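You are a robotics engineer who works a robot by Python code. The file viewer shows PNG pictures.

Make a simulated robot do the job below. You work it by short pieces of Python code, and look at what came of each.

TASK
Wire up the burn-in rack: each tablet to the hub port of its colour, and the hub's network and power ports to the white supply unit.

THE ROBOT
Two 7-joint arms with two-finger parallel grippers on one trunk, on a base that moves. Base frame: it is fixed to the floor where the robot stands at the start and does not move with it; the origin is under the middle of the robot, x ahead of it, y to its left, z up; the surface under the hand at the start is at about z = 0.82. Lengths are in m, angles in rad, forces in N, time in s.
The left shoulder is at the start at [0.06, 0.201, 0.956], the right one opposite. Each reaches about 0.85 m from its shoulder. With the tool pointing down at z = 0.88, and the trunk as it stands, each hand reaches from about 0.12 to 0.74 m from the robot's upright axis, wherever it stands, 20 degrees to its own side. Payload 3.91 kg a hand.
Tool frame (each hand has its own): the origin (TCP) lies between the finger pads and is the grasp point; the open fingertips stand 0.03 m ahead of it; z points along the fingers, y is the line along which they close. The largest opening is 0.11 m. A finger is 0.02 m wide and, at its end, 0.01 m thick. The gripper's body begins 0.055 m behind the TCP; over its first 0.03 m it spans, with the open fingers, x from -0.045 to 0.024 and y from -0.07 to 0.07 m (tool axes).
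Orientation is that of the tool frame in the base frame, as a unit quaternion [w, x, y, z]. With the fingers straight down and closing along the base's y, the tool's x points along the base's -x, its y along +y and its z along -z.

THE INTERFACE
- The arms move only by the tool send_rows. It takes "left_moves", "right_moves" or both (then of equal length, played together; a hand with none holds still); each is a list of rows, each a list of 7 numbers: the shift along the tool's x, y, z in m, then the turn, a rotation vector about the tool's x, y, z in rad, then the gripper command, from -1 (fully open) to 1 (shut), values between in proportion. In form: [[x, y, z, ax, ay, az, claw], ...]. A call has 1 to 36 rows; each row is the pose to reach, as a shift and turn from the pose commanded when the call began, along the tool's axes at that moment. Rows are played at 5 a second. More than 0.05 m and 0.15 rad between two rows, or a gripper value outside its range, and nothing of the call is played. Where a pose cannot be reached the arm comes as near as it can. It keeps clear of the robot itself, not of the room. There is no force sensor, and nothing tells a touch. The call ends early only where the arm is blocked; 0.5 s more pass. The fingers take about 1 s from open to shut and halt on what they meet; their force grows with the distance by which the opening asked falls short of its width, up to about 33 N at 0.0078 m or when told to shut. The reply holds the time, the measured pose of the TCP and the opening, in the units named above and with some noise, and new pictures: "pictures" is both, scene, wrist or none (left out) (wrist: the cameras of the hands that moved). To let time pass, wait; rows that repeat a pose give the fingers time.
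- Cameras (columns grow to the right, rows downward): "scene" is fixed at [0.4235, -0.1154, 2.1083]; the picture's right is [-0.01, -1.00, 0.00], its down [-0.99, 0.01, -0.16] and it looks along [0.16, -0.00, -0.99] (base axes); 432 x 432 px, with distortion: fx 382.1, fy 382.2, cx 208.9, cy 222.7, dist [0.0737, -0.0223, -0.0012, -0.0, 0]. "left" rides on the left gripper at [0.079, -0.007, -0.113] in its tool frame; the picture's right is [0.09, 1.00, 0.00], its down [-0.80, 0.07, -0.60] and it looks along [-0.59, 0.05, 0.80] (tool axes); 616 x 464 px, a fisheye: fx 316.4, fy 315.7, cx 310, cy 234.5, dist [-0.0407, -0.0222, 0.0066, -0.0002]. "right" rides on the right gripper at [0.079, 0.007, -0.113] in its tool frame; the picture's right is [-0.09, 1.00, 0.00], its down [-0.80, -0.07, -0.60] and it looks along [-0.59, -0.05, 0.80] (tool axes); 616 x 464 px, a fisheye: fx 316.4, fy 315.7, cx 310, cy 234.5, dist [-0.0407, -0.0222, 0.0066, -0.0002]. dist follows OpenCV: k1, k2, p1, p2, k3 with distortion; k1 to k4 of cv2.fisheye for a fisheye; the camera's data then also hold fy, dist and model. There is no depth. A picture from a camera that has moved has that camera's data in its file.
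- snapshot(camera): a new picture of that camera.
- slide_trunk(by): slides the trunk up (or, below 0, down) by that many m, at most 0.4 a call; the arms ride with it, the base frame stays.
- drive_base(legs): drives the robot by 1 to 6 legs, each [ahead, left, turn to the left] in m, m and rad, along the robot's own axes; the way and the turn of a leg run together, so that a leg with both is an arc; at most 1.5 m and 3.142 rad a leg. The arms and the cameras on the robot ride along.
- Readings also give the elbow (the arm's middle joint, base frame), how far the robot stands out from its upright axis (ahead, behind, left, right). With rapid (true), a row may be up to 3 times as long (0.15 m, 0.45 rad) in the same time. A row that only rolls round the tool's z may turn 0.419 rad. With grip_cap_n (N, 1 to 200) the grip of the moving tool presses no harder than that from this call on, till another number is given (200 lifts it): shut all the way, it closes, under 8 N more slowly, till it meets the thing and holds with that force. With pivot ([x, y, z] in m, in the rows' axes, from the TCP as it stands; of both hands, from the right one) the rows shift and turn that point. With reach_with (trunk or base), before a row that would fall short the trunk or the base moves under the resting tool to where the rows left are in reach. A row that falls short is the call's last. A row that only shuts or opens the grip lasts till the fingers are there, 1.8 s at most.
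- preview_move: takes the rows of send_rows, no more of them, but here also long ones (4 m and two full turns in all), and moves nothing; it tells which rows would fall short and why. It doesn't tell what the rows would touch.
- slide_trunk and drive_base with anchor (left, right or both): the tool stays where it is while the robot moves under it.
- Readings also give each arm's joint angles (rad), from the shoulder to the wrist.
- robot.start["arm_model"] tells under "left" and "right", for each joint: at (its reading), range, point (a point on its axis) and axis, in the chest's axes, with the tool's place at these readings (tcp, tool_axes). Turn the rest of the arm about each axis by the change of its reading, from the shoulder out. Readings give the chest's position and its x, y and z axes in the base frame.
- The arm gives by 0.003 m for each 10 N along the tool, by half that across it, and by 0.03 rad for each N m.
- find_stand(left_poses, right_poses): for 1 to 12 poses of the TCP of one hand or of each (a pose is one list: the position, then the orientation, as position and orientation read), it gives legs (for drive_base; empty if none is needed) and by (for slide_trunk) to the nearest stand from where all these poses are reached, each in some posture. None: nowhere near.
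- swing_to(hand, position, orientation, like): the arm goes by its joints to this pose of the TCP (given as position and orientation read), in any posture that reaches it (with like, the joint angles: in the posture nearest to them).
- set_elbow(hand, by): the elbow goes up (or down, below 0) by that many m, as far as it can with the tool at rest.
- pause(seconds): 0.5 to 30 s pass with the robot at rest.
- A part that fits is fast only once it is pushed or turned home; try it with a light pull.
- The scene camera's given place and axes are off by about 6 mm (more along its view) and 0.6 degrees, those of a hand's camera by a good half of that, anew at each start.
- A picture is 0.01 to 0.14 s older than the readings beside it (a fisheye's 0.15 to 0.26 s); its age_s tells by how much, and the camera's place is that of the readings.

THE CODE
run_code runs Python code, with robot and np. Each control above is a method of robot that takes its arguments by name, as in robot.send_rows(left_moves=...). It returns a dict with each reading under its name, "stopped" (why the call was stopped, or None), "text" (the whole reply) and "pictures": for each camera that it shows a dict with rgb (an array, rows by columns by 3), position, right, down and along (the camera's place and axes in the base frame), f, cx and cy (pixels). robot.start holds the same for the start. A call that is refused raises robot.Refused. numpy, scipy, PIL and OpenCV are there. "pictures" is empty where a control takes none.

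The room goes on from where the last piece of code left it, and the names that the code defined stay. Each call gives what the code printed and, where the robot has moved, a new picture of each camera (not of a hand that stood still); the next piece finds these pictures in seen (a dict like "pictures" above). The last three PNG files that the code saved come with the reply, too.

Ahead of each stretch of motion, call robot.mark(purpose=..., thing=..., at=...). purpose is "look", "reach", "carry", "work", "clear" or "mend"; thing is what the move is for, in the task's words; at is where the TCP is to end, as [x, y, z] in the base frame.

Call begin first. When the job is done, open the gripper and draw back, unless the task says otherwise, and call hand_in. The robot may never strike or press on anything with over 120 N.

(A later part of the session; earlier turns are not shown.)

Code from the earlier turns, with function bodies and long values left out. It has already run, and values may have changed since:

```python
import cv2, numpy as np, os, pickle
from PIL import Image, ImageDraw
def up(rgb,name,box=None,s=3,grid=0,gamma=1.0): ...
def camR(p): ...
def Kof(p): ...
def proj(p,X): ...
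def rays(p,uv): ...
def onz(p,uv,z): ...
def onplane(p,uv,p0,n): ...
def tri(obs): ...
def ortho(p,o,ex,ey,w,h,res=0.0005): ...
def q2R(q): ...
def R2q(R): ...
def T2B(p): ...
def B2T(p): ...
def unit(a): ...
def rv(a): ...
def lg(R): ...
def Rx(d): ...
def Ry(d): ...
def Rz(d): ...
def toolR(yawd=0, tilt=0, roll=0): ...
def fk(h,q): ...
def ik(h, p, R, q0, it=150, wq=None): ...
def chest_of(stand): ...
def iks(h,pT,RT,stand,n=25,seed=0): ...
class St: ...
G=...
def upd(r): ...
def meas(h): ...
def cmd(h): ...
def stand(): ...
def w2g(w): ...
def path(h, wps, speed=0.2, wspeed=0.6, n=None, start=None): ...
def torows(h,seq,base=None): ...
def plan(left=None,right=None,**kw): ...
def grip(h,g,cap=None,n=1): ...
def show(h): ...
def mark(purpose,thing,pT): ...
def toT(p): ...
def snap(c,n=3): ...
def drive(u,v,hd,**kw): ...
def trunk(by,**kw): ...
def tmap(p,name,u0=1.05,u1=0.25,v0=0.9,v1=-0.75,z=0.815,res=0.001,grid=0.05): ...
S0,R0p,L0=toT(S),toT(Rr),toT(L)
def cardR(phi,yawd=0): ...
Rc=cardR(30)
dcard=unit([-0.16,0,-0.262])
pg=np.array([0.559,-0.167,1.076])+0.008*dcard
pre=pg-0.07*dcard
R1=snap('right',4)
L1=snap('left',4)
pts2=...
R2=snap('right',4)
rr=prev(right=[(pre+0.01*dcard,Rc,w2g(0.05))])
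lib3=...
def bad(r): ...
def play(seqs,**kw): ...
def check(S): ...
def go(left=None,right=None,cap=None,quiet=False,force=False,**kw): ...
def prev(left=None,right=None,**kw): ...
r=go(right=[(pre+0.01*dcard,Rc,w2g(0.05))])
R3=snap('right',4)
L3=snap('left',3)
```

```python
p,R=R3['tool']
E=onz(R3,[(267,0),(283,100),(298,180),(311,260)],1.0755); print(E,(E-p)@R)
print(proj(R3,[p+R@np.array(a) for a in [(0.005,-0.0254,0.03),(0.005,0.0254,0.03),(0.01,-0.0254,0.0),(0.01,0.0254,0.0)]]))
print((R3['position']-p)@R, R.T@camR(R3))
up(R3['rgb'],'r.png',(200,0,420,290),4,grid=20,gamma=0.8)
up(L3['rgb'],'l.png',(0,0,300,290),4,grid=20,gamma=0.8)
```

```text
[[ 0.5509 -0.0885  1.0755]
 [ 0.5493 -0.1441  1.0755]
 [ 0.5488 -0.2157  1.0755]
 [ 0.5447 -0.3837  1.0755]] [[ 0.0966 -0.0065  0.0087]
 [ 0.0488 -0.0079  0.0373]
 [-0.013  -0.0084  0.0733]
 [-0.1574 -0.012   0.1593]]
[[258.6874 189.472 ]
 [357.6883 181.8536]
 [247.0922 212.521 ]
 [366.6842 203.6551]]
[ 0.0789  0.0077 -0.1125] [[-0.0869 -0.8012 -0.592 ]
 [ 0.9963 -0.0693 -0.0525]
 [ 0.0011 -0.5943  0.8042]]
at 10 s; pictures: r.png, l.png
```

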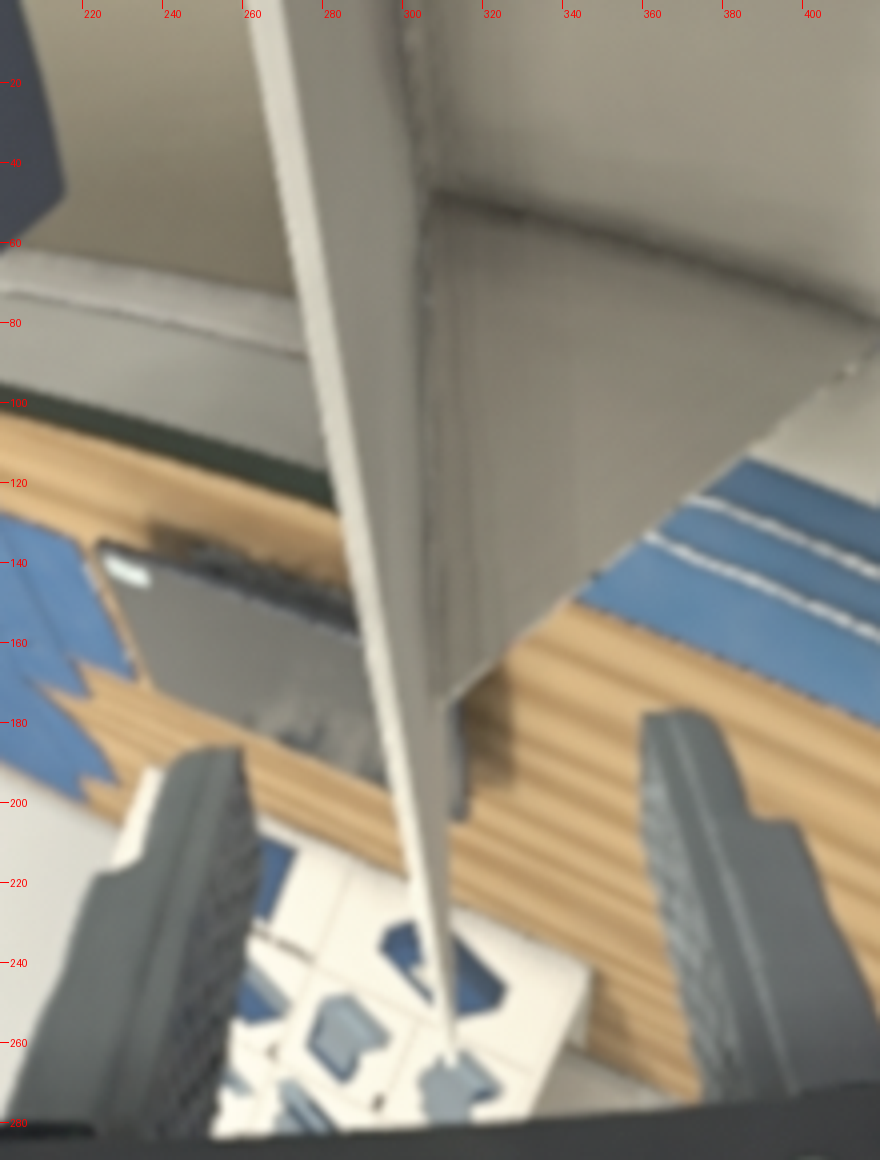

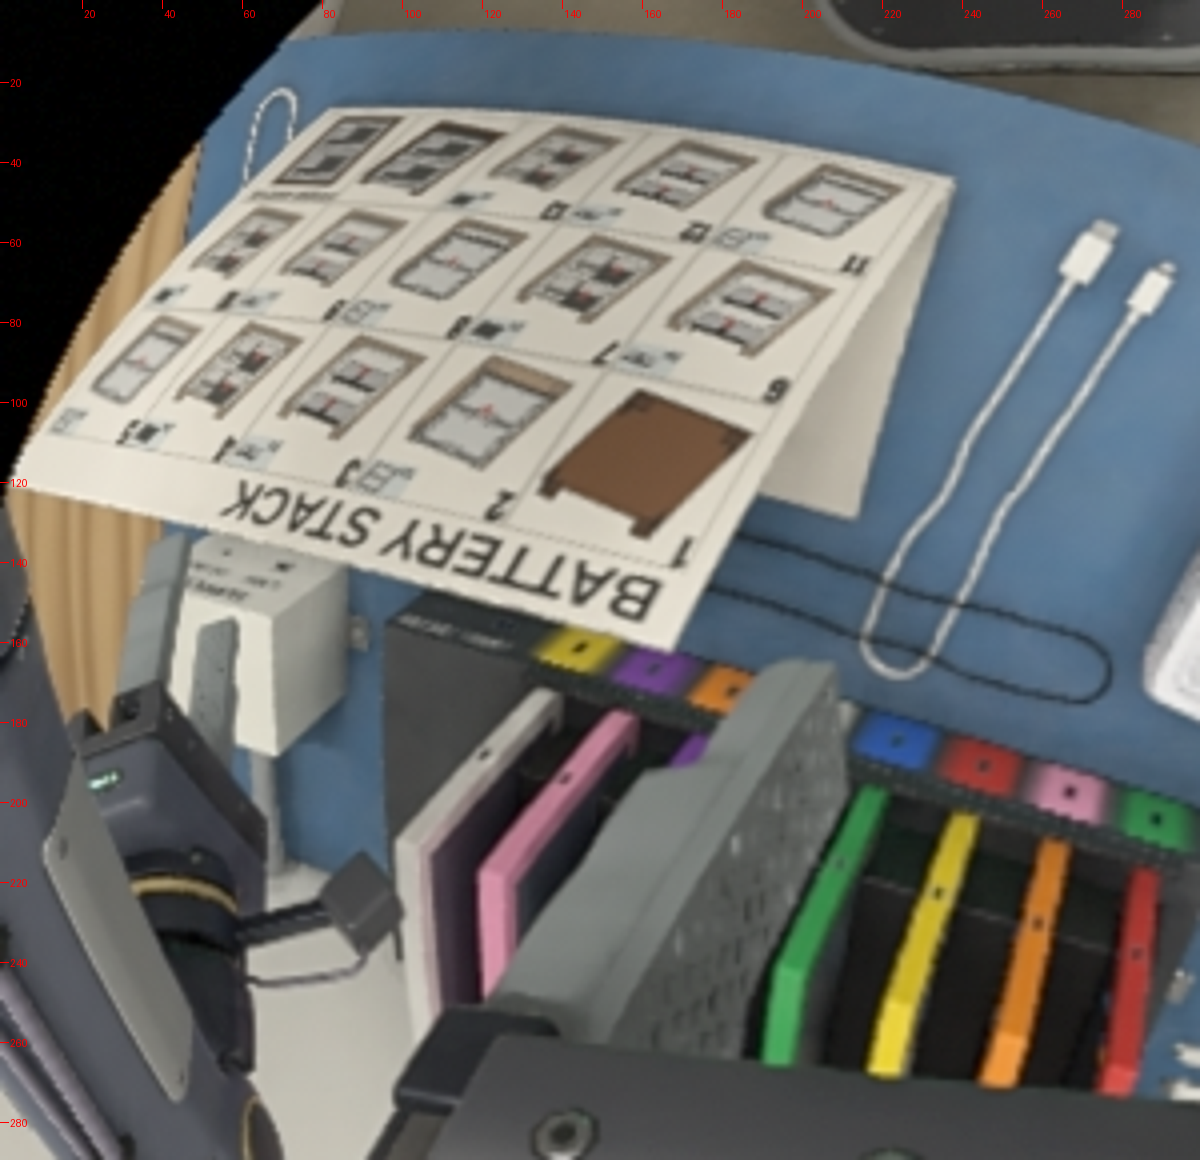

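```python
pg2=pg+Rc[:,1]*(-0.008)
mark('reach','instruction card in front of the rack',pg2)
go(right=[(pg2-0.035*dcard,Rc,w2g(0.04)),(pg2,Rc,w2g(0.024))],speed=0.1)
grip('right',1.0)
Ra=snap('right',2)
mark('carry','instruction card in front of the rack',[0.68,-0.75,1.068])
go(right=[(pg2+[0,0,0.005],Rc,1.0)],speed=0.02)
Rb=snap('right',2)
up(np.hstack([Ra['rgb'][:300,150:560],Rb['rgb'][:300,150:560]]),'r.png',None,2)
```

```text
right t=10.9 p [ 0.5486 -0.1689  1.0708] err mm [ 0.6 -1.9 -2.5] deg [ 0.2  -0.04  0.08] w 0.0242 elb [ 0.35 -0.07  1.34] q [-0.86  1.1  -1.18  1.4   0.15  1.72  1.48]
right t=11.9 p [ 0.5472 -0.1679  1.0728] err mm [-0.8 -0.9 -0.5] deg [ 0.22 -0.89  0.15] w 0.0028 elb [ 0.35 -0.07  1.34] q [-0.86  1.1  -1.19  1.4   0.15  1.72  1.49]
right t=12.6 p [ 0.5475 -0.1678  1.0769] err mm [-0.5 -0.8 -1.4] deg [ 0.21 -0.51  0.04] w 0.0029 elb [ 0.34 -0.07  1.34] q [-0.87  1.09 -1.19  1.4   0.14  1.73  1.48]
at 13 s; pictures: scene, right, r.png
```

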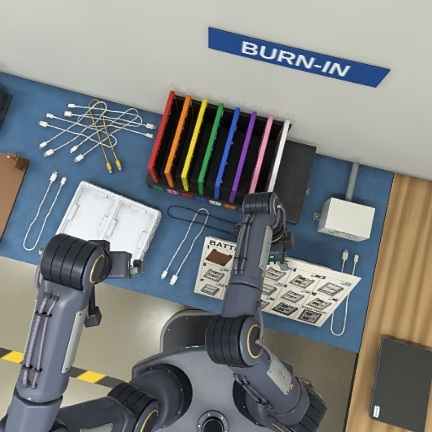

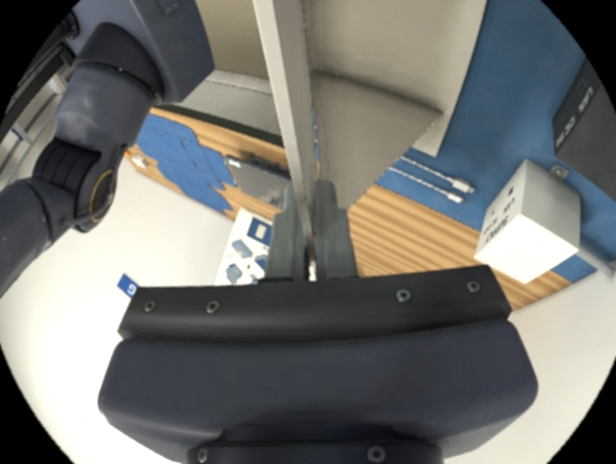

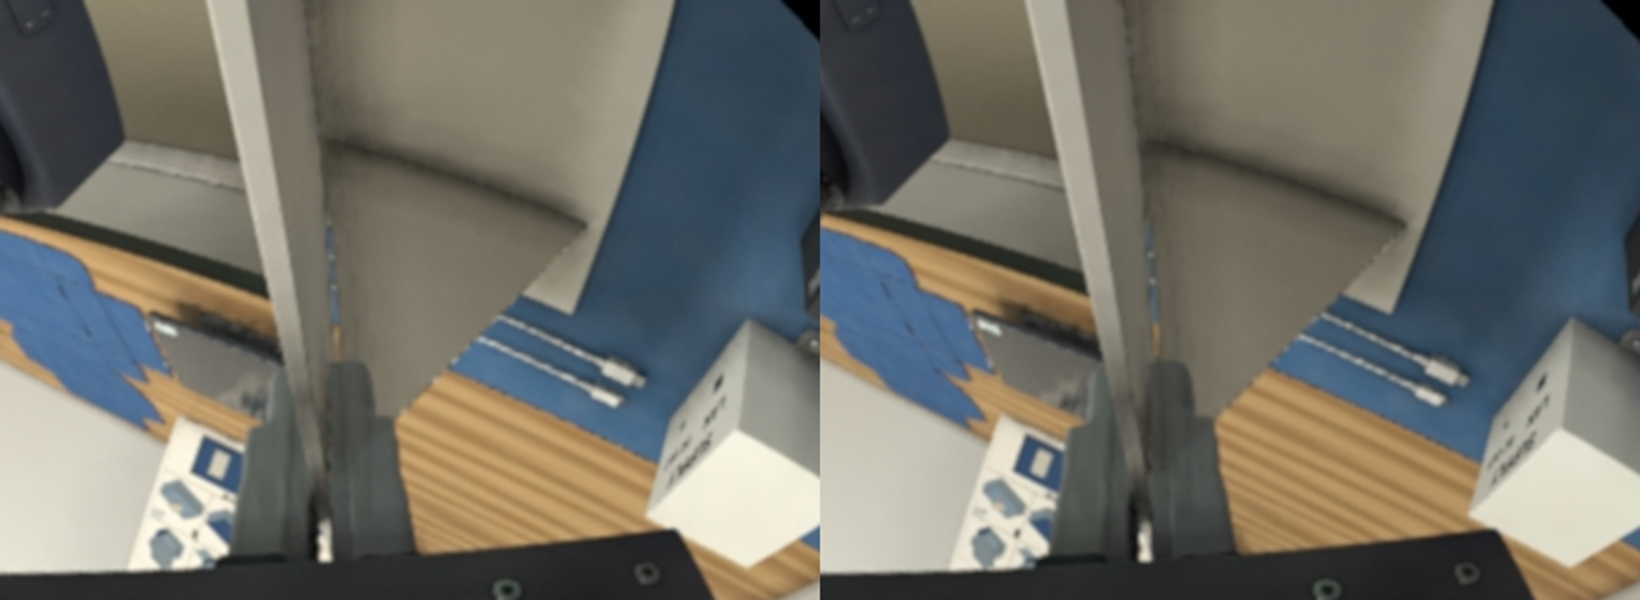

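```python
G.card_home=(pg2.copy(),Rc.copy())
go(right=[(pg2+[0.008,-0.01,0.028],Rc,1.0)],speed=0.06)
Rb=snap('right',2); Lb=snap('left',2)
up(np.hstack([Ra['rgb'][:300,150:560],Rb['rgb'][:300,150:560]]),'r.png',None,2)
up(np.hstack([L3['rgb'][:300,:300],Lb['rgb'][:300,:300]]),'l.png',None,2.5)
```

```text
right t=13.7 p [ 0.5548 -0.1787  1.1024] err mm [-1.2 -1.7  1.1] deg [ 0.03 -0.35  0.13] w 0.0029 elb [ 0.35 -0.08  1.35] q [-0.85  1.05 -1.21  1.36  0.1   1.78  1.45]
at 14 s; pictures: scene, right, r.png, l.png
```

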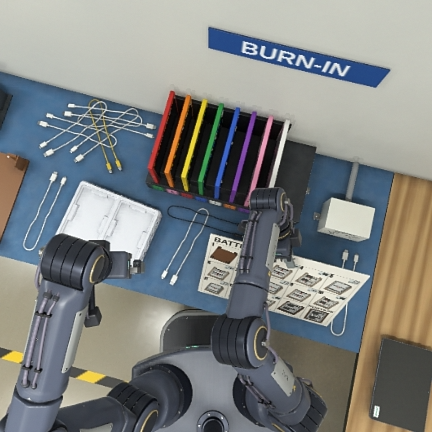

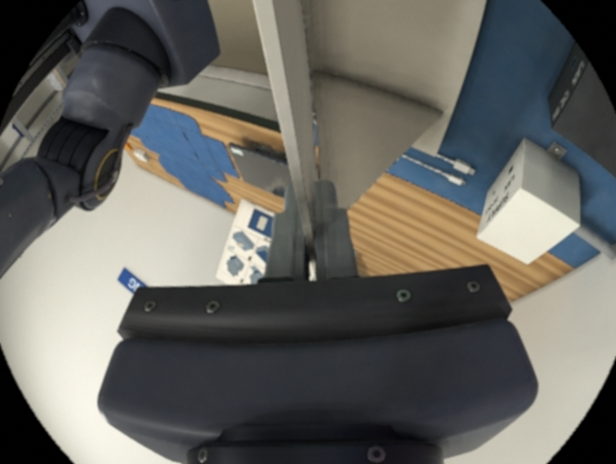

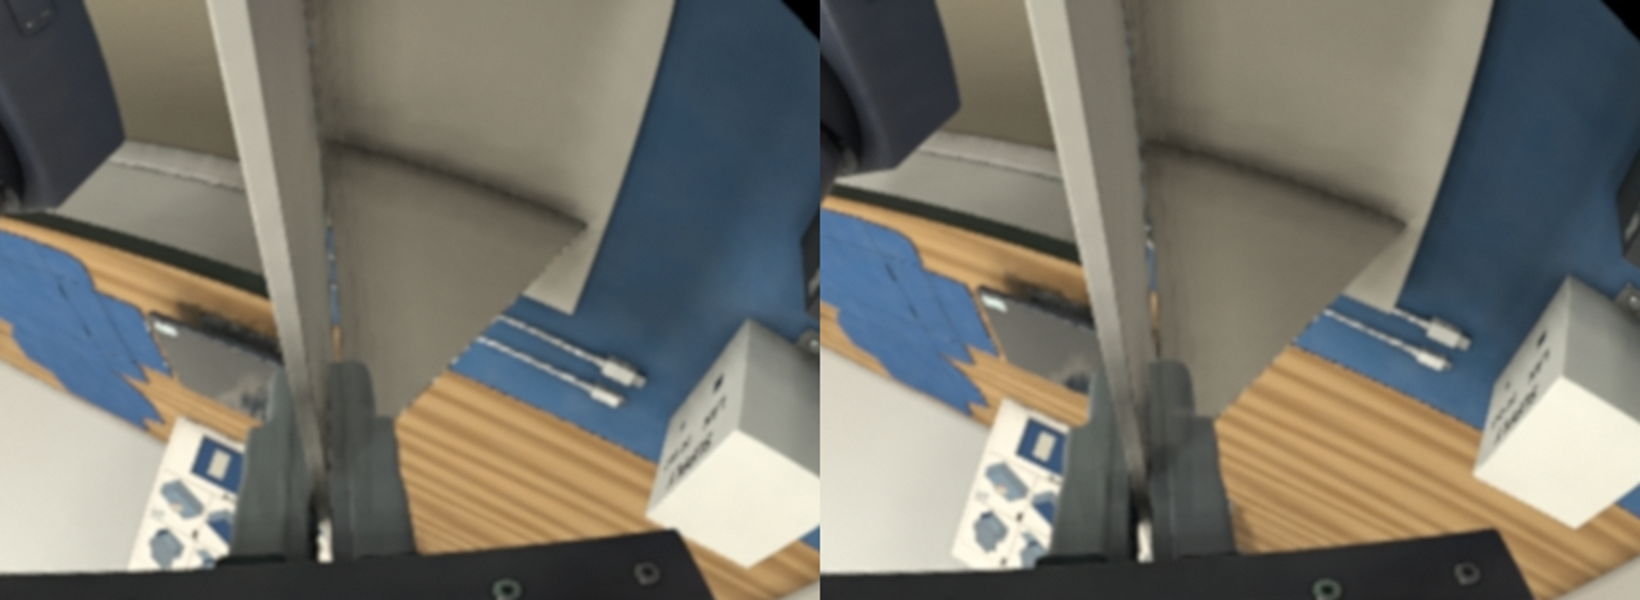

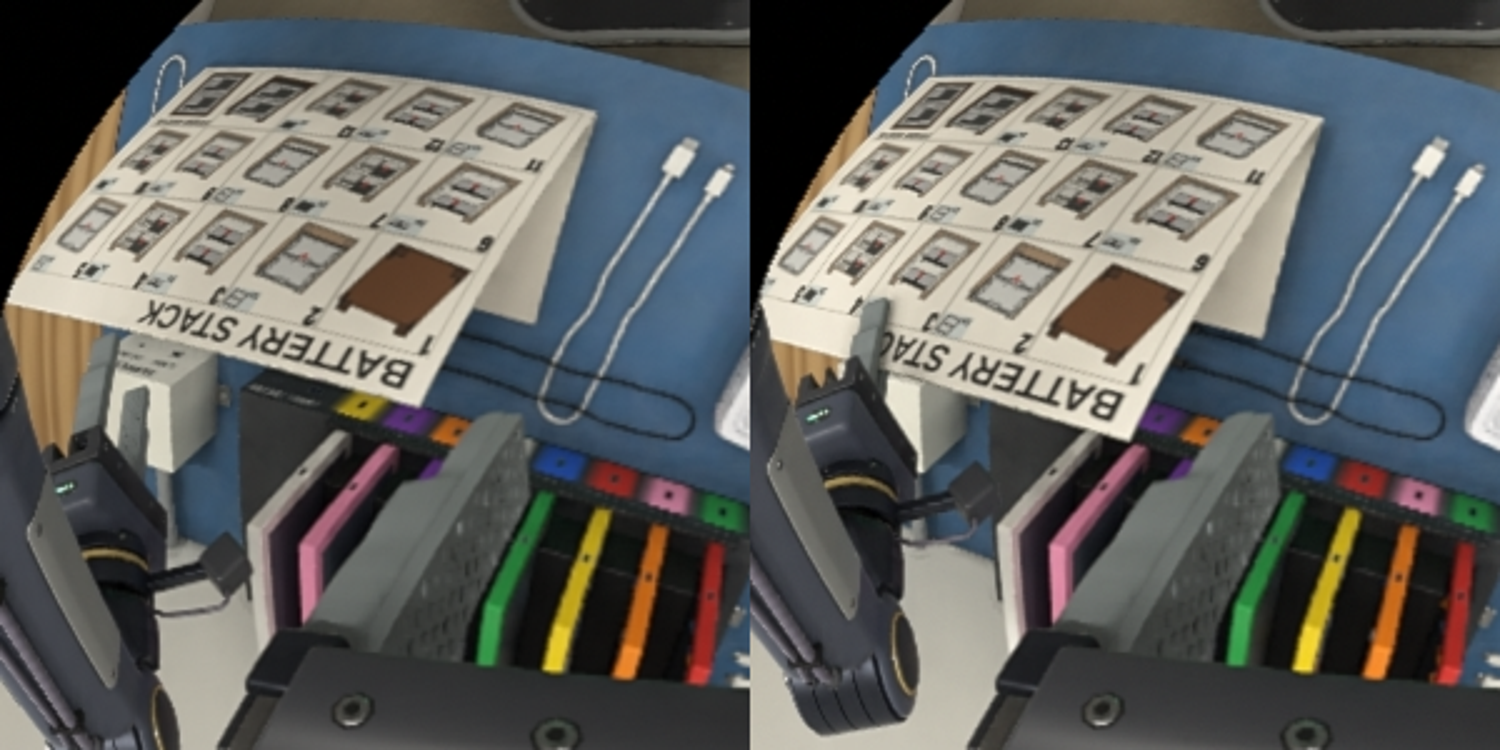

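```python
z0=pg2[2]
go(right=[((0.60,-0.40,z0+0.038),Rz(4)@Rc),((0.645,-0.62,z0+0.03),Rz(14)@Rc),((0.67,-0.745,z0+0.008),Rz(20)@Rc)],speed=0.17)
R4=snap('right',3); L4=snap('left',4); S4=snap('scene',4)
up(R4['rgb'],'r.png',None,2,grid=20)
up(L4['rgb'],'l.png',(0,0,400,290),3.6,grid=20,gamma=0.75)
tmap(S4,'m.png',v0=0.8,v1=-0.8)
```

```text
right t=18.5 p [ 0.6707 -0.7443  1.0797] err mm [ 0.7  0.7 -1.6] deg [ 0.3  -0.28 -0.09] w 0.0029 elb [ 0.49 -0.41  1.24] q [ 0.56  0.99 -1.02  0.49 -0.06  1.32  0.43]
at 19 s; pictures: scene, right, r.png, l.png, m.png
```

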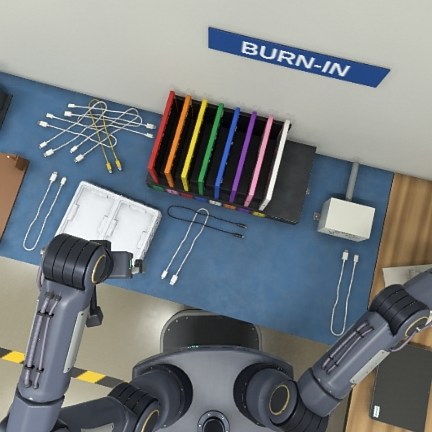

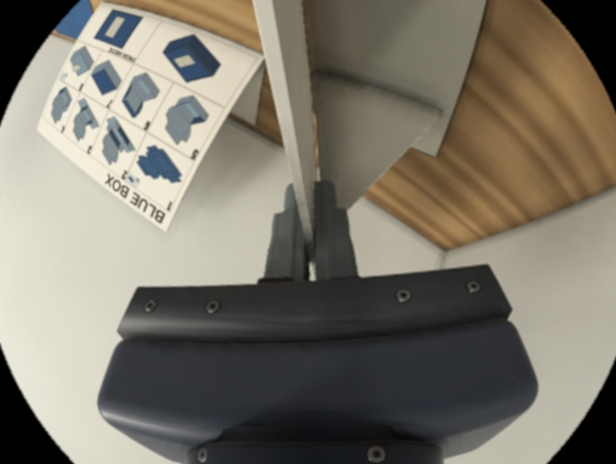

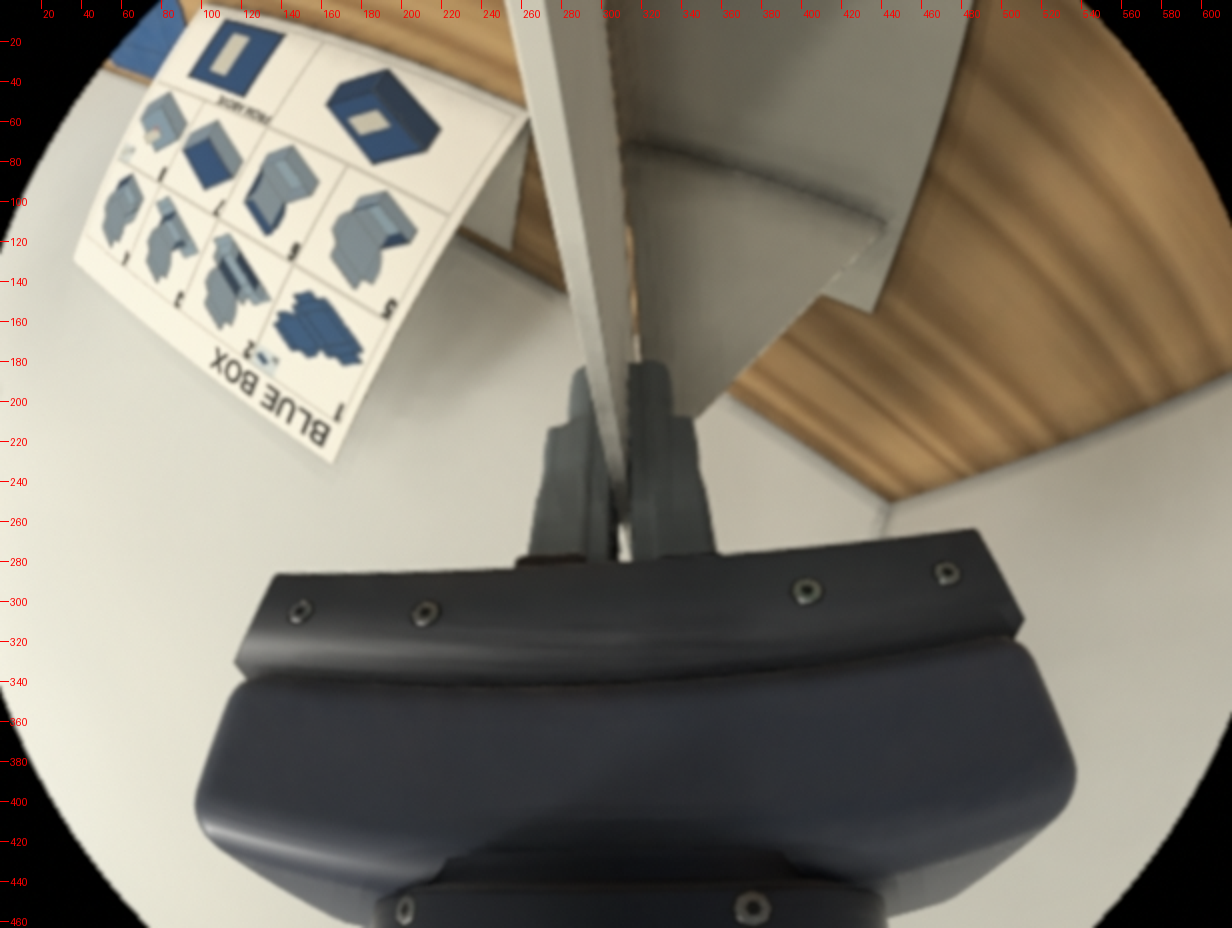

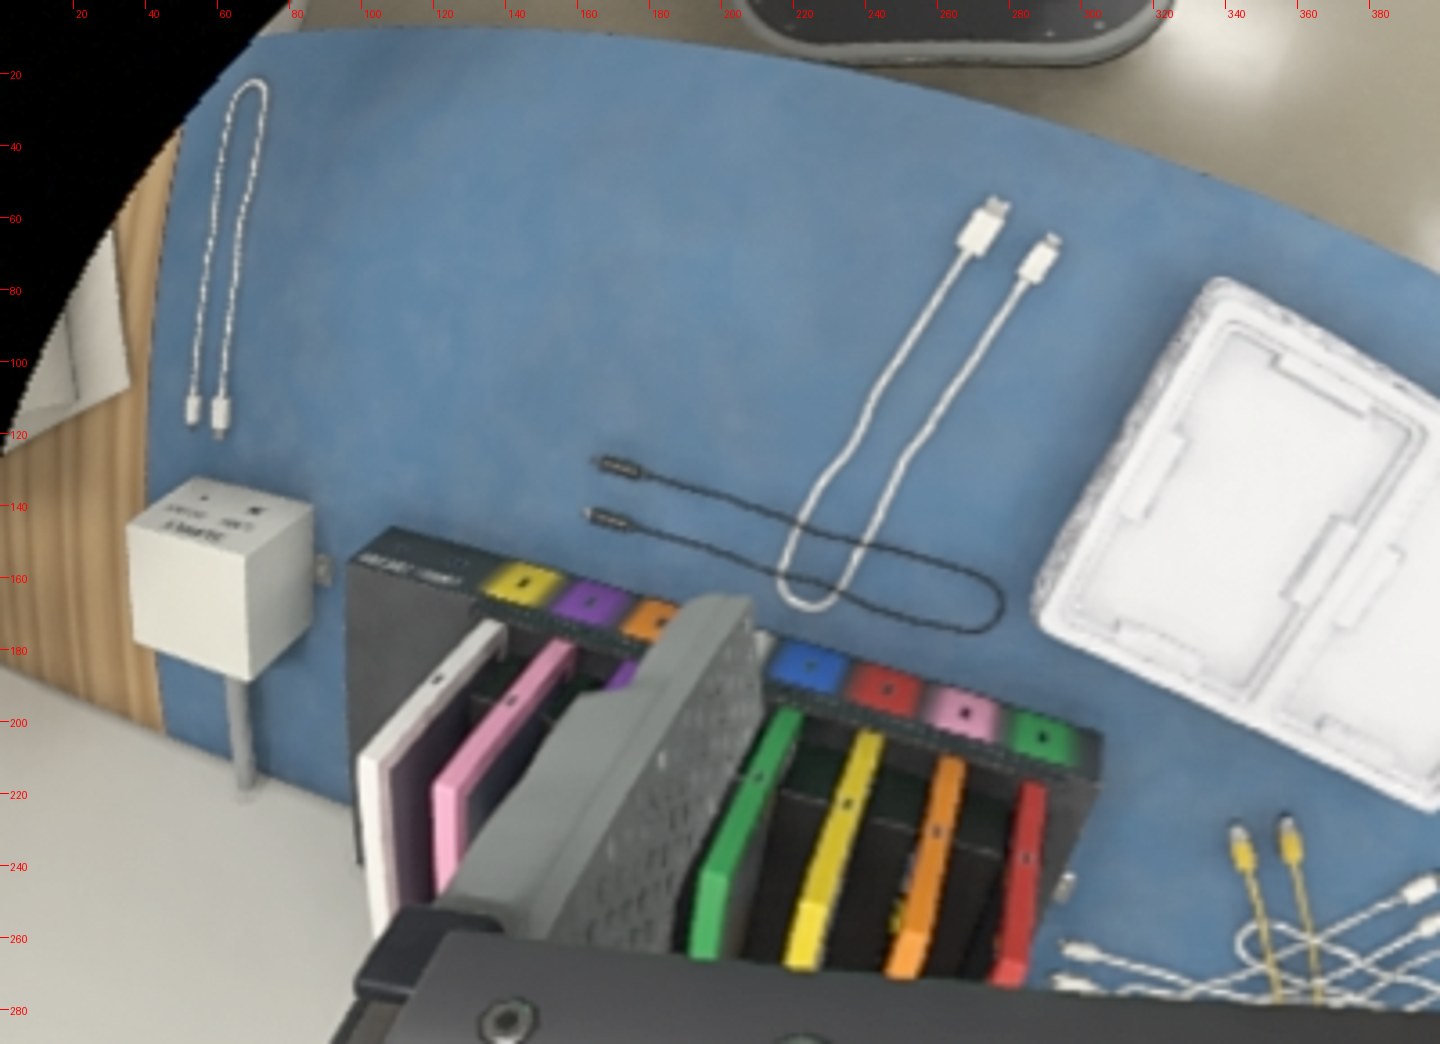

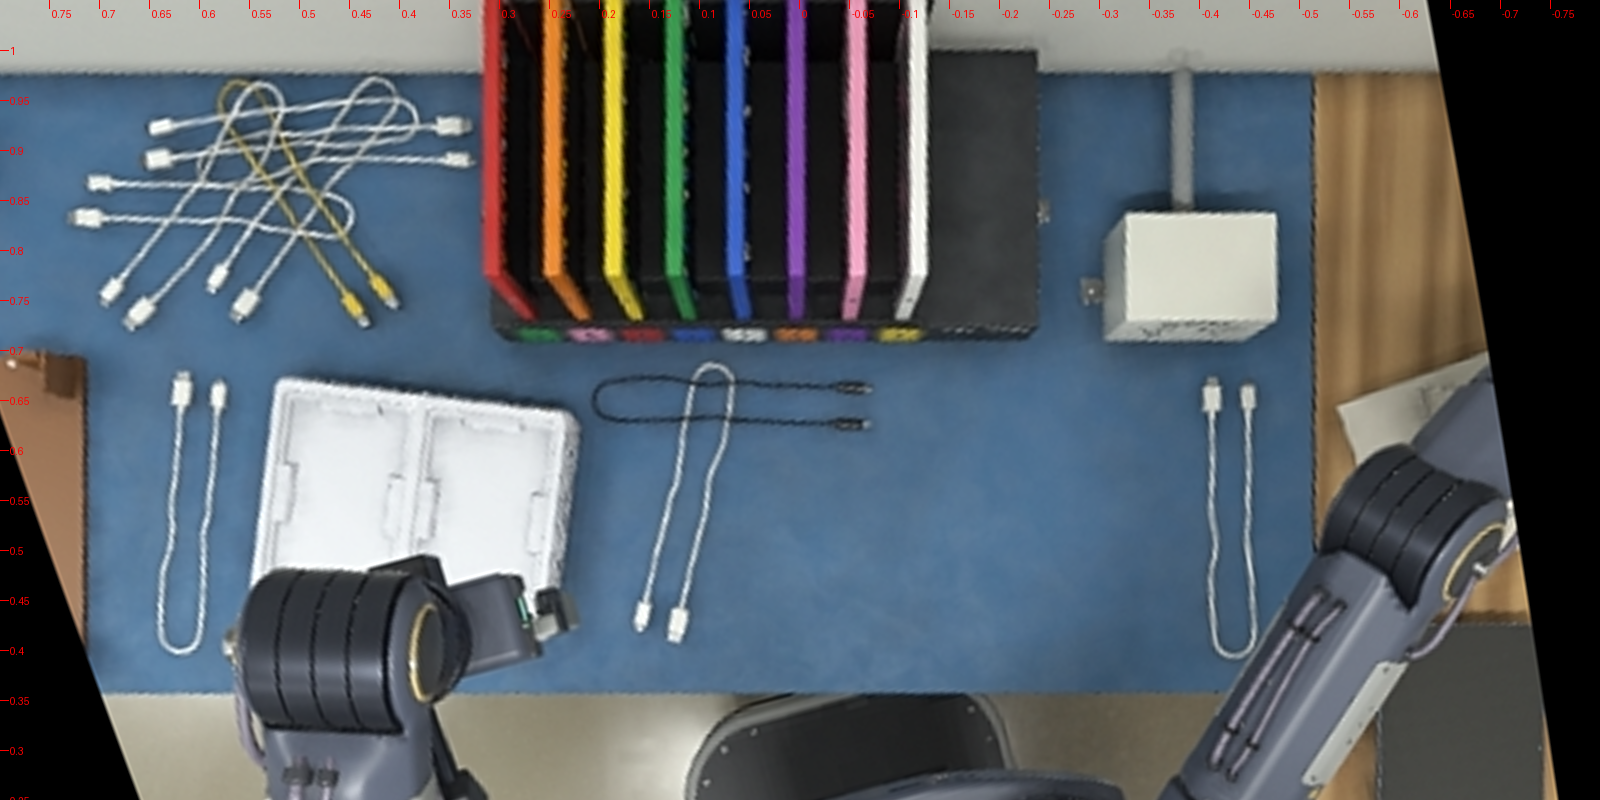

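```python
Rp=Rz(20)@Rc
go(right=[((0.67,-0.745,z0-0.0005),Rp)],speed=0.03)
Ra=snap('right',2)
G.card_park=(np.array([0.67,-0.745,z0]),Rp)
mark('clear','instruction card in front of the rack',[0.64,-0.62,1.13])
grip('right',w2g(0.03))
Rb=snap('right',2)
up(np.hstack([Ra['rgb'][:300,150:560],Rb['rgb'][:300,150:560]]),'r.png',None,2)
```

```text
right t=19.4 p [ 0.6697 -0.7448  1.0734] err mm [-0.3  0.2  0.6] deg [ 0.26 -0.37 -0.05] w 0.0029 elb [ 0.49 -0.41  1.24] q [ 0.55  1.   -1.02  0.5  -0.06  1.31  0.44]
right t=20.4 p [ 0.6693 -0.7451  1.0702] err mm [-0.7 -0.1 -2.6] deg [ 0.28 -0.32  0.1 ] w 0.0299 elb [ 0.49 -0.41  1.24] q [ 0.55  1.   -1.02  0.5  -0.06  1.31  0.44]
at 20 s; pictures: scene, right, r.png
```

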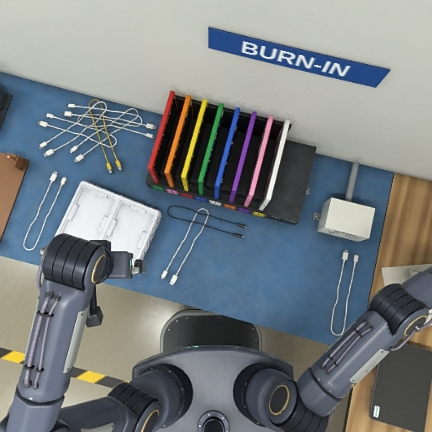

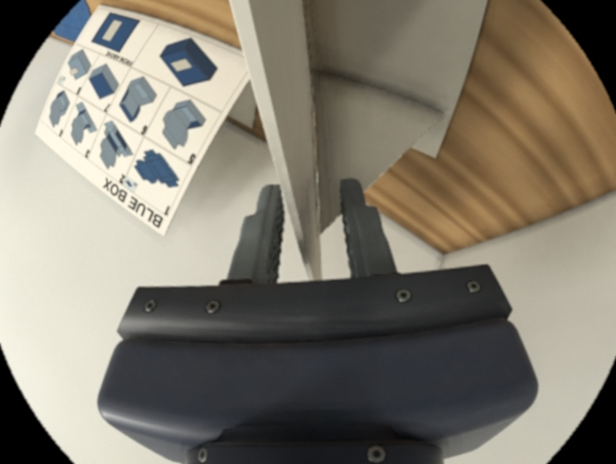

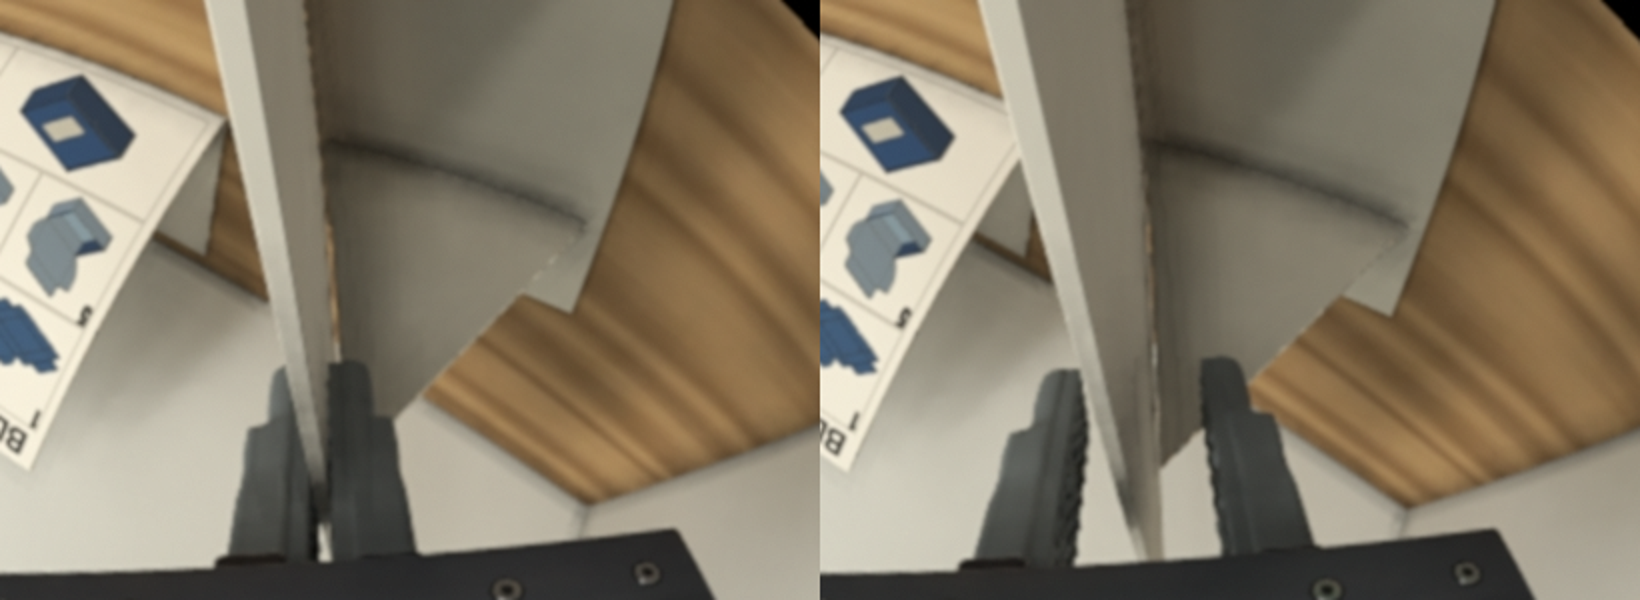

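```python
import time
for c in ('right','left'):
    t0=time.time()
    rs=[robot.snapshot(camera=c)['pictures'][c] for i in range(12)]
    print(time.time()-t0)
    Pp=np.array([B2T(r['position']) for r in rs]); print(Pp, Pp.std(0)*1e3)
    print(np.array([np.degrees(lg(camR(r)@camR(rs[0]).T)) for r in rs]).std(0))
    p,R=meas(c); print((Pp.mean(0)-p)@R)
for pic in G.pics:
    if 'tool' in pic:
        p,R=pic['tool']; print(pic['cam'],pic['id'],(pic['position']-p)@R, (R.T@camR(pic)).ravel())
```

```text
7.085334777832031
[[ 0.6598 -0.618   1.1189]
 [ 0.6598 -0.618   1.1189]
 [ 0.6598 -0.618   1.1189]
 [ 0.6598 -0.618   1.1189]
 [ 0.6598 -0.618   1.1189]
 [ 0.6598 -0.618   1.1189]
 [ 0.6598 -0.618   1.1189]
 [ 0.6598 -0.618   1.1189]
 [ 0.6598 -0.618   1.1189]
 [ 0.6598 -0.618   1.1189]
 [ 0.6598 -0.618   1.1189]
 [ 0.6598 -0.618   1.1189]] [0. 0. 0.]
[0. 0. 0.]
[ 0.0766  0.0048 -0.1127]
6.711132526397705
[[0.3426 0.1746 1.451 ]
 [0.3426 0.1746 1.451 ]
 [0.3426 0.1746 1.451 ]
 [0.3426 0.1746 1.451 ]
 [0.3426 0.1746 1.451 ]
 [0.3426 0.1746 1.451 ]
 [0.3426 0.1746 1.451 ]
 [0.3426 0.1746 1.451 ]
 [0.3426 0.1746 1.451 ]
 [0.3426 0.1746 1.451 ]
 [0.3426 0.1746 1.451 ]
 [0.3426 0.1746 1.451 ]] [0. 0. 0.]
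[0. 0. 0.]
[ 0.078  -0.0091 -0.1135]
right 3 [ 0.0799  0.0062 -0.1122] [-0.0889 -0.8017 -0.5911  0.996  -0.0732 -0.0506 -0.0027 -0.5933  0.805 ]
left 4 [ 0.0788 -0.0078 -0.1126] [ 0.0886 -0.8005 -0.5927  0.9961  0.0714  0.0525  0.0004 -0.595   0.8037]
right 6 [ 0.0808  0.0053 -0.1132] [-0.0865 -0.801  -0.5924  0.9962 -0.071  -0.0495 -0.0024 -0.5945  0.8042]
right 7 [ 0.0789  0.0077 -0.1125] [-0.0869 -0.8012 -0.592   0.9963 -0.0693 -0.0525  0.0011 -0.5943  0.8042]
left 8 [ 0.0764 -0.008  -0.1124] [ 0.0859 -0.8004 -0.5933  0.9963  0.0695  0.0505  0.0008 -0.5955  0.8033]
right 9 [ 0.0789  0.0072 -0.1123] [-0.0867 -0.8013 -0.5919  0.9962 -0.0692 -0.0523  0.0009 -0.5942  0.8043]
right 10 [ 0.0795  0.0067 -0.1135] [-0.0856 -0.8015 -0.5919  0.9963 -0.0692 -0.0503 -0.0006 -0.594   0.8045]
right 11 [ 0.0771  0.0083 -0.1111] [-0.0869 -0.8014 -0.5918  0.9962 -0.0693 -0.0526  0.0011 -0.5941  0.8043]
left 12 [ 0.0763 -0.0082 -0.1124] [ 0.0859 -0.8005 -0.5932  0.9963  0.0683  0.0521 -0.0012 -0.5954  0.8033]
right 13 [ 0.0782  0.005  -0.1096] [-0.0851 -0.8003 -0.5937  0.9964 -0.0693 -0.0495 -0.0015 -0.5957  0.8032]
left 14 [ 0.0779 -0.009  -0.1136] [ 0.0884 -0.8007 -0.5924  0.9961  0.0709  0.0529 -0.0004 -0.5948  0.8038]
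right 16 [ 0.079   0.0058 -0.1129] [-0.0869 -0.8008 -0.5925  0.9962 -0.071  -0.0502 -0.0018 -0.5946  0.8041]
right 17 [ 0.0766  0.0048 -0.1127] [-0.0882 -0.8025 -0.5902  0.9961 -0.0713 -0.0519 -0.0004 -0.5925  0.8056]
at 20 s; pictures: none, as the robot has not moved
```

```python
def orth(R):
    u,s,vt=np.linalg.svd(R); return u@vt
MOUNT={}
for h,sg in (('right',1),('left',-1)):
    ps=[p for p in G.pics if p.get('cam')==h]
    Rm=orth(np.mean([p['tool'][1].T@camR(p) for p in ps],0)); print(h,Rm, np.mean([(p['position']-p['tool'][0])@p['tool'][1] for p in ps],0))
# ideal: looks from the mount through a point on the tool axis
def mount(sg,zc=-0.0055):
    c=np.array([0.079,0.007*sg,-0.113]); a=unit(np.array([0,0,zc])-c); r=unit([-0.007*sg,0.079,0]); d=np.cross(a,r); return c,np.array([r,d,a]).T
print(mount(1)[1])
for h,sg in (('right',1),('left',-1)): MOUNT[h]=mount(sg)
def tool_of(p,h=None):
    c,Rm=MOUNT[h or p['cam']]; R=orth(camR(p))@Rm.T; return p['position']-R@c,R
for p in G.pics:
    if 'tool' in p:
        t,R=tool_of(p); print(p['cam'],p['id'],'vs cmd',np.round((t-p['cmd'][0])*1e3,2),np.round(np.degrees(lg(R@p['cmd'][1].T)),2),' vs meas',np.round((t-p['tool'][0])*1e3,2),np.round(np.degrees(lg(R@p['tool'][1].T)),2))
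print(robot.snapshot(camera='right')['pictures']['right']['position'])
```

```text
right [[-0.0869 -0.8013 -0.5919]
 [ 0.9962 -0.0703 -0.051 ]
 [-0.0007 -0.5941  0.8044]] [ 0.0788  0.0063 -0.1122]
left [[ 0.0872 -0.8005 -0.5929]
 [ 0.9962  0.07    0.052 ]
 [-0.0001 -0.5952  0.8036]] [ 0.0774 -0.0083 -0.1128]
[[-0.0883 -0.8016 -0.5914]
 [ 0.9961 -0.071  -0.0524]
 [ 0.     -0.5937  0.8047]]
right 3 vs cmd [-0.77 -0.81 -0.89] [ 0.15  0.06 -0.04]  vs meas [-0.77 -0.81 -0.89] [ 0.15  0.06 -0.04]
left 4 vs cmd [ 0.63 -0.65 -0.28] [ 0.02 -0.1   0.02]  vs meas [ 0.63 -0.65 -0.28] [ 0.02 -0.1   0.02]
right 6 vs cmd [-43.01  67.47 238.1 ] [43.77  4.71 85.27]  vs meas [-1.41 -1.55  0.38] [ 0.14 -0.04  0.11]
right 7 vs cmd [-0.25 -1.17 -0.94] [-0.03 -0.26  0.1 ]  vs meas [ 0.48 -0.41 -0.56] [-0.02  0.09  0.05]
left 8 vs cmd [ 3.08 -0.44 -0.38] [ 0.   -0.14 -0.14]  vs meas [ 3.08 -0.44 -0.38] [ 0.   -0.14 -0.14]
right 9 vs cmd [-0.81 -1.44 -1.07] [ 0.21 -0.8   0.21]  vs meas [-0.02 -0.51 -0.53] [-0.01  0.09  0.06]
right 10 vs cmd [-0.42 -0.25 -1.18] [ 0.27 -0.46  0.19]  vs meas [0.08 0.6  0.27] [0.05 0.05 0.14]
right 11 vs cmd [-0.48 -4.35 -0.12] [ 0.03 -0.25  0.17]  vs meas [ 0.73 -2.67 -1.18] [-0.    0.1   0.04]
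left 12 vs cmd [ 3.26 -0.39 -0.39] [-0.   -0.13 -0.14]  vs meas [ 3.16 -0.42 -0.39] [ 0.11 -0.1  -0.14]
right 13 vs cmd [-0.81 -2.54 -2.76] [ 0.26 -0.26  0.15]  vs meas [-1.47 -3.28 -1.12] [-0.03  0.01  0.24]
left 14 vs cmd [ 4.13 -3.55 -0.15] [ 0.05 -0.07  0.01]  vs meas [ 1.7  -1.53  0.75] [ 0.05 -0.07  0.01]
right 16 vs cmd [-0.97 -0.2   1.05] [ 0.27 -0.42  0.09]  vs meas [-0.64 -0.35  0.5 ] [ 0.01 -0.05  0.14]
right 17 vs cmd [-1.24 -2.55 -0.89] [ 0.37 -0.32  0.07]  vs meas [-0.55 -2.5   1.75] [ 0.09  0.01 -0.03]
[ 0.4693 -0.7727  1.1189]
at 20 s; pictures: none, as the robot has not moved
```

```python
def shift(a,b,box):
    A=cv2.cvtColor(a['rgb'],cv2.COLOR_RGB2GRAY)[box[1]:box[3],box[0]:box[2]].astype(np.float32); B=cv2.cvtColor(b['rgb'],cv2.COLOR_RGB2GRAY)[box[1]:box[3],box[0]:box[2]].astype(np.float32)
    W=np.eye(2,3,dtype=np.float32); cc,W=cv2.findTransformECC(A,B,W,cv2.MOTION_TRANSLATION,(3,100,1e-6),None,3); return W[:,2]
byid={p['id']:p for p in G.pics if 'id' in p}
Lnow=snap('left',3)
for b in (byid[8],byid[12],byid[14],Lnow):
    a=byid[4]
    for box in [(290,80,410,220),(220,180,310,270)]:
        c=((box[0]+box[2])/2,(box[1]+box[3])/2); X=onz(a,c,0.84)
        print(b['id'],'seen',shift(a,b,box),'predicted',proj(b,X)[0]-c, (b['position']-a['position'])*1e3)
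for l in G.log:
    if 'chest position' in l: print(l['time_s'],l['chest position'],l['robot x, y, heading'],l['left_position'],l['left_joint angles'],l['chest axes'][2])
```

```text
8 seen [ 0.5404 -0.3541] predicted [-0.5992 -0.8074] [-1.1695  1.9576  0.5   ]
8 seen [ 0.5808 -0.2   ] predicted [-0.2397 -0.6934] [-1.1695  1.9576  0.5   ]
12 seen [ 0.5023 -0.2348] predicted [-0.5865 -0.8245] [-0.9769  2.0114  0.5   ]
12 seen [ 0.6032 -0.1533] predicted [-0.2386 -0.6928] [-0.9769  2.0114  0.5   ]
14 seen [ 1.2689 -0.3625] predicted [ 0.4745 -0.4871] [ 0.0875 -1.4291  0.8   ]
14 seen [ 1.5399 -0.1212] predicted [ 0.5202 -0.5719] [ 0.0875 -1.4291  0.8   ]
18 seen [ 1.1013 -0.3142] predicted [ 0.4879 -0.4706] [-0.0088 -1.456   0.8   ]
18 seen [ 1.3595 -0.1643] predicted [ 0.5266 -0.5661] [-0.0088 -1.456   0.8   ]
2.5 [0.0014, -0.0005, 1.1155] [0.0034, -0.0002, -0.003] [0.3963, 0.205, 1.3367] [-0.356, 0.18, 0.063, 1.161, -0.353, 1.929, 0.316] [0.0017, 0.0003, 1.0]
4.2 [0.0611, -0.1202, 1.1157] [0.0552, -0.1186, -0.004] [0.4556, 0.0852, 1.3373] [-0.356, 0.178, 0.063, 1.162, -0.353, 1.929, 0.316] [0.0018, -0.0001, 1.0]
6.0 [0.0606, -0.1186, 1.1149] [0.0551, -0.1185, -0.004] [0.4529, 0.0875, 1.3381] [-0.356, 0.176, 0.063, 1.164, -0.353, 1.929, 0.316] [0.0015, 0.0004, 1.0]
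9.6 [0.0611, -0.1185, 1.1145] [0.0551, -0.1185, -0.004] [0.4529, 0.0876, 1.3381] [-0.356, 0.175, 0.065, 1.164, -0.353, 1.93, 0.316] [0.002, 0.0005, 1.0]
10.9 [0.0609, -0.1184, 1.1148] [0.0551, -0.1185, -0.004] [0.453, 0.0878, 1.338] [-0.356, 0.176, 0.063, 1.164, -0.353, 1.929, 0.316] [0.0018, 0.0006, 1.0]
11.9 [0.0608, -0.1182, 1.1148] [0.0551, -0.1185, -0.004] [0.4529, 0.088, 1.338] [-0.356, 0.176, 0.063, 1.164, -0.353, 1.929, 0.316] [0.0017, 0.0008, 1.0]
12.6 [0.061, -0.1185, 1.1147] [0.0551, -0.1185, -0.004] [0.453, 0.0876, 1.3382] [-0.356, 0.176, 0.063, 1.164, -0.353, 1.929, 0.316] [0.0019, 0.0006, 1.0]
13.7 [0.0611, -0.1185, 1.1148] [0.0551, -0.1185, -0.004] [0.453, 0.0876, 1.3381] [-0.356, 0.176, 0.063, 1.164, -0.353, 1.929, 0.316] [0.002, 0.0005, 1.0]
18.5 [0.0609, -0.1211, 1.1137] [0.0551, -0.1185, -0.004] [0.4547, 0.085, 1.3372] [-0.356, 0.176, 0.063, 1.162, -0.353, 1.929, 0.316] [0.0019, -0.0011, 1.0]
19.4 [0.0606, -0.1207, 1.1138] [0.0551, -0.1185, -0.004] [0.4544, 0.0855, 1.3373] [-0.356, 0.176, 0.063, 1.162, -0.353, 1.929, 0.316] [0.0016, -0.0007, 1.0]
20.4 [0.0608, -0.121, 1.1137] [0.0551, -0.1185, -0.004] [0.4547, 0.0851, 1.3373] [-0.356, 0.176, 0.063, 1.162, -0.353, 1.929, 0.316] [0.0018, -0.001, 1.0]
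at 20 s; pictures: none, as the robot has not moved
```

```python
for i in range(3):
    r=upd(robot.pause(seconds=0.5))
    for h in ('left','right'):
        p=toT(robot.snapshot(camera=h)['pictures'][h]); t,R=tool_of(p,h)
        print(h,r['time_s'],meas(h)[0],t,np.round((t-meas(h)[0])*1e3,2),np.round(np.degrees(lg(R@meas(h)[1].T)),2),r['chest position'],r[h+'_joint angles'])
print(cmd('right')[0])
for h in ('left','right'):
    t,R=tool_of(toT(robot.start['pictures'][h]),h); print(h,(t-B2T(robot.start[h+'_position']))*1e3)
```

```text
left 20.9 [0.4151 0.2042 1.3373] [0.4167 0.2027 1.338 ] [ 1.62 -1.55  0.66] [ 0.05 -0.08  0.01] [0.0608, -0.121, 1.1137] [-0.356, 0.176, 0.063, 1.162, -0.353, 1.929, 0.316]
right 20.9 [ 0.6692 -0.7451  1.07  ] [ 0.6687 -0.7476  1.0717] [-0.55 -2.57  1.68] [ 0.11  0.01 -0.04] [0.0608, -0.121, 1.1137] [0.552, 0.998, -1.018, 0.503, -0.058, 1.309, 0.44]
left 21.4 [0.4151 0.2041 1.3373] [0.4167 0.2026 1.338 ] [ 1.62 -1.55  0.66] [ 0.05 -0.08  0.01] [0.0608, -0.121, 1.1137] [-0.356, 0.176, 0.063, 1.162, -0.353, 1.929, 0.316]
right 21.4 [ 0.6692 -0.7451  1.0701] [ 0.6687 -0.7477  1.0718] [-0.56 -2.57  1.69] [ 0.11  0.01 -0.04] [0.0608, -0.121, 1.1137] [0.552, 0.998, -1.018, 0.503, -0.058, 1.309, 0.44]
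left 21.9 [0.4151 0.2041 1.3373] [0.4167 0.2026 1.338 ] [ 1.61 -1.56  0.66] [ 0.05 -0.07  0.01] [0.0608, -0.121, 1.1137] [-0.356, 0.176, 0.063, 1.162, -0.353, 1.929, 0.316]
right 21.9 [ 0.6692 -0.7451  1.0701] [ 0.6687 -0.7476  1.0718] [-0.56 -2.57  1.68] [ 0.12  0.   -0.04] [0.0608, -0.121, 1.1137] [0.552, 0.998, -1.018, 0.503, -0.058, 1.309, 0.44]
[ 0.67   -0.745   1.0728]
left [ 0.1327 -2.4005 -1.3154]
right [-2.1236 -1.4434 -0.1617]
at 22 s; pictures: scene
```

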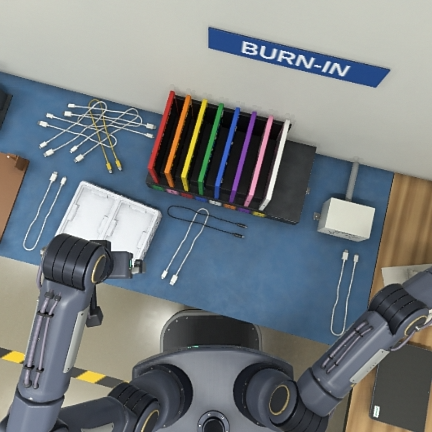

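```python
def intool(p,h=None):
    h=h or p['cam']; c,Rm=MOUNT[h]; q=dict(p); q['position']=c; q['right'],q['down'],q['along']=Rm.T; return q
def planeview(p,o,ex,ey,w,h,res,grid,lab=(0,0),sg=(1,1),gamma=1.0):
    a=ortho(p,o,ex,ey,w,h,res)
    if gamma!=1: a=(255*(a/255.)**gamma).astype(np.uint8)
    im=Image.fromarray(a); d=ImageDraw.Draw(im)
    for ax,(L,n) in enumerate(((w,a.shape[1]),(h,a.shape[0]))):
        lo,hi=sorted((lab[ax],lab[ax]+sg[ax]*L))
        for val in np.arange(np.ceil(lo/grid-1e-6)*grid,hi,grid):
            x=(val-lab[ax])*sg[ax]/res
            if ax==0: d.line([x,0,x,8],fill=(255,0,0)); d.text((x+2,8),'%g'%round(val*1e3,1),fill=(255,0,0))
            else: d.line([0,x,8,x],fill=(255,0,0)); d.text((10,x-5),'%g'%round(val*1e3,1),fill=(255,0,0))
    return im
def hcat(ims,name=None):
    H=max(i.height for i in ims); o=Image.new('RGB',(sum(i.width+4 for i in ims),H)); x=0
    for i in ims: o.paste(i,(x,0)); x+=i.width+4
    if name: o.save(name)
    return o
def vcat(ims,name=None):
    W=max(i.width for i in ims); o=Image.new('RGB',(W,sum(i.height+4 for i in ims))); y=0
    for i in ims: o.paste(i,(0,y)); y+=i.height+4
    if name: o.save(name)
    return o
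ims=[]
for p in (L1,R1):
    for s in (-1,1):
        ims.append(planeview(intool(p),[-0.02,s*0.055,-0.04],[1,0,0],[0,0,1],0.04,0.08,0.0001,0.005,(-0.02,-0.04),gamma=0.7))
hcat(ims,'f.png')
```

```text
at 22 s; pictures: f.png
```

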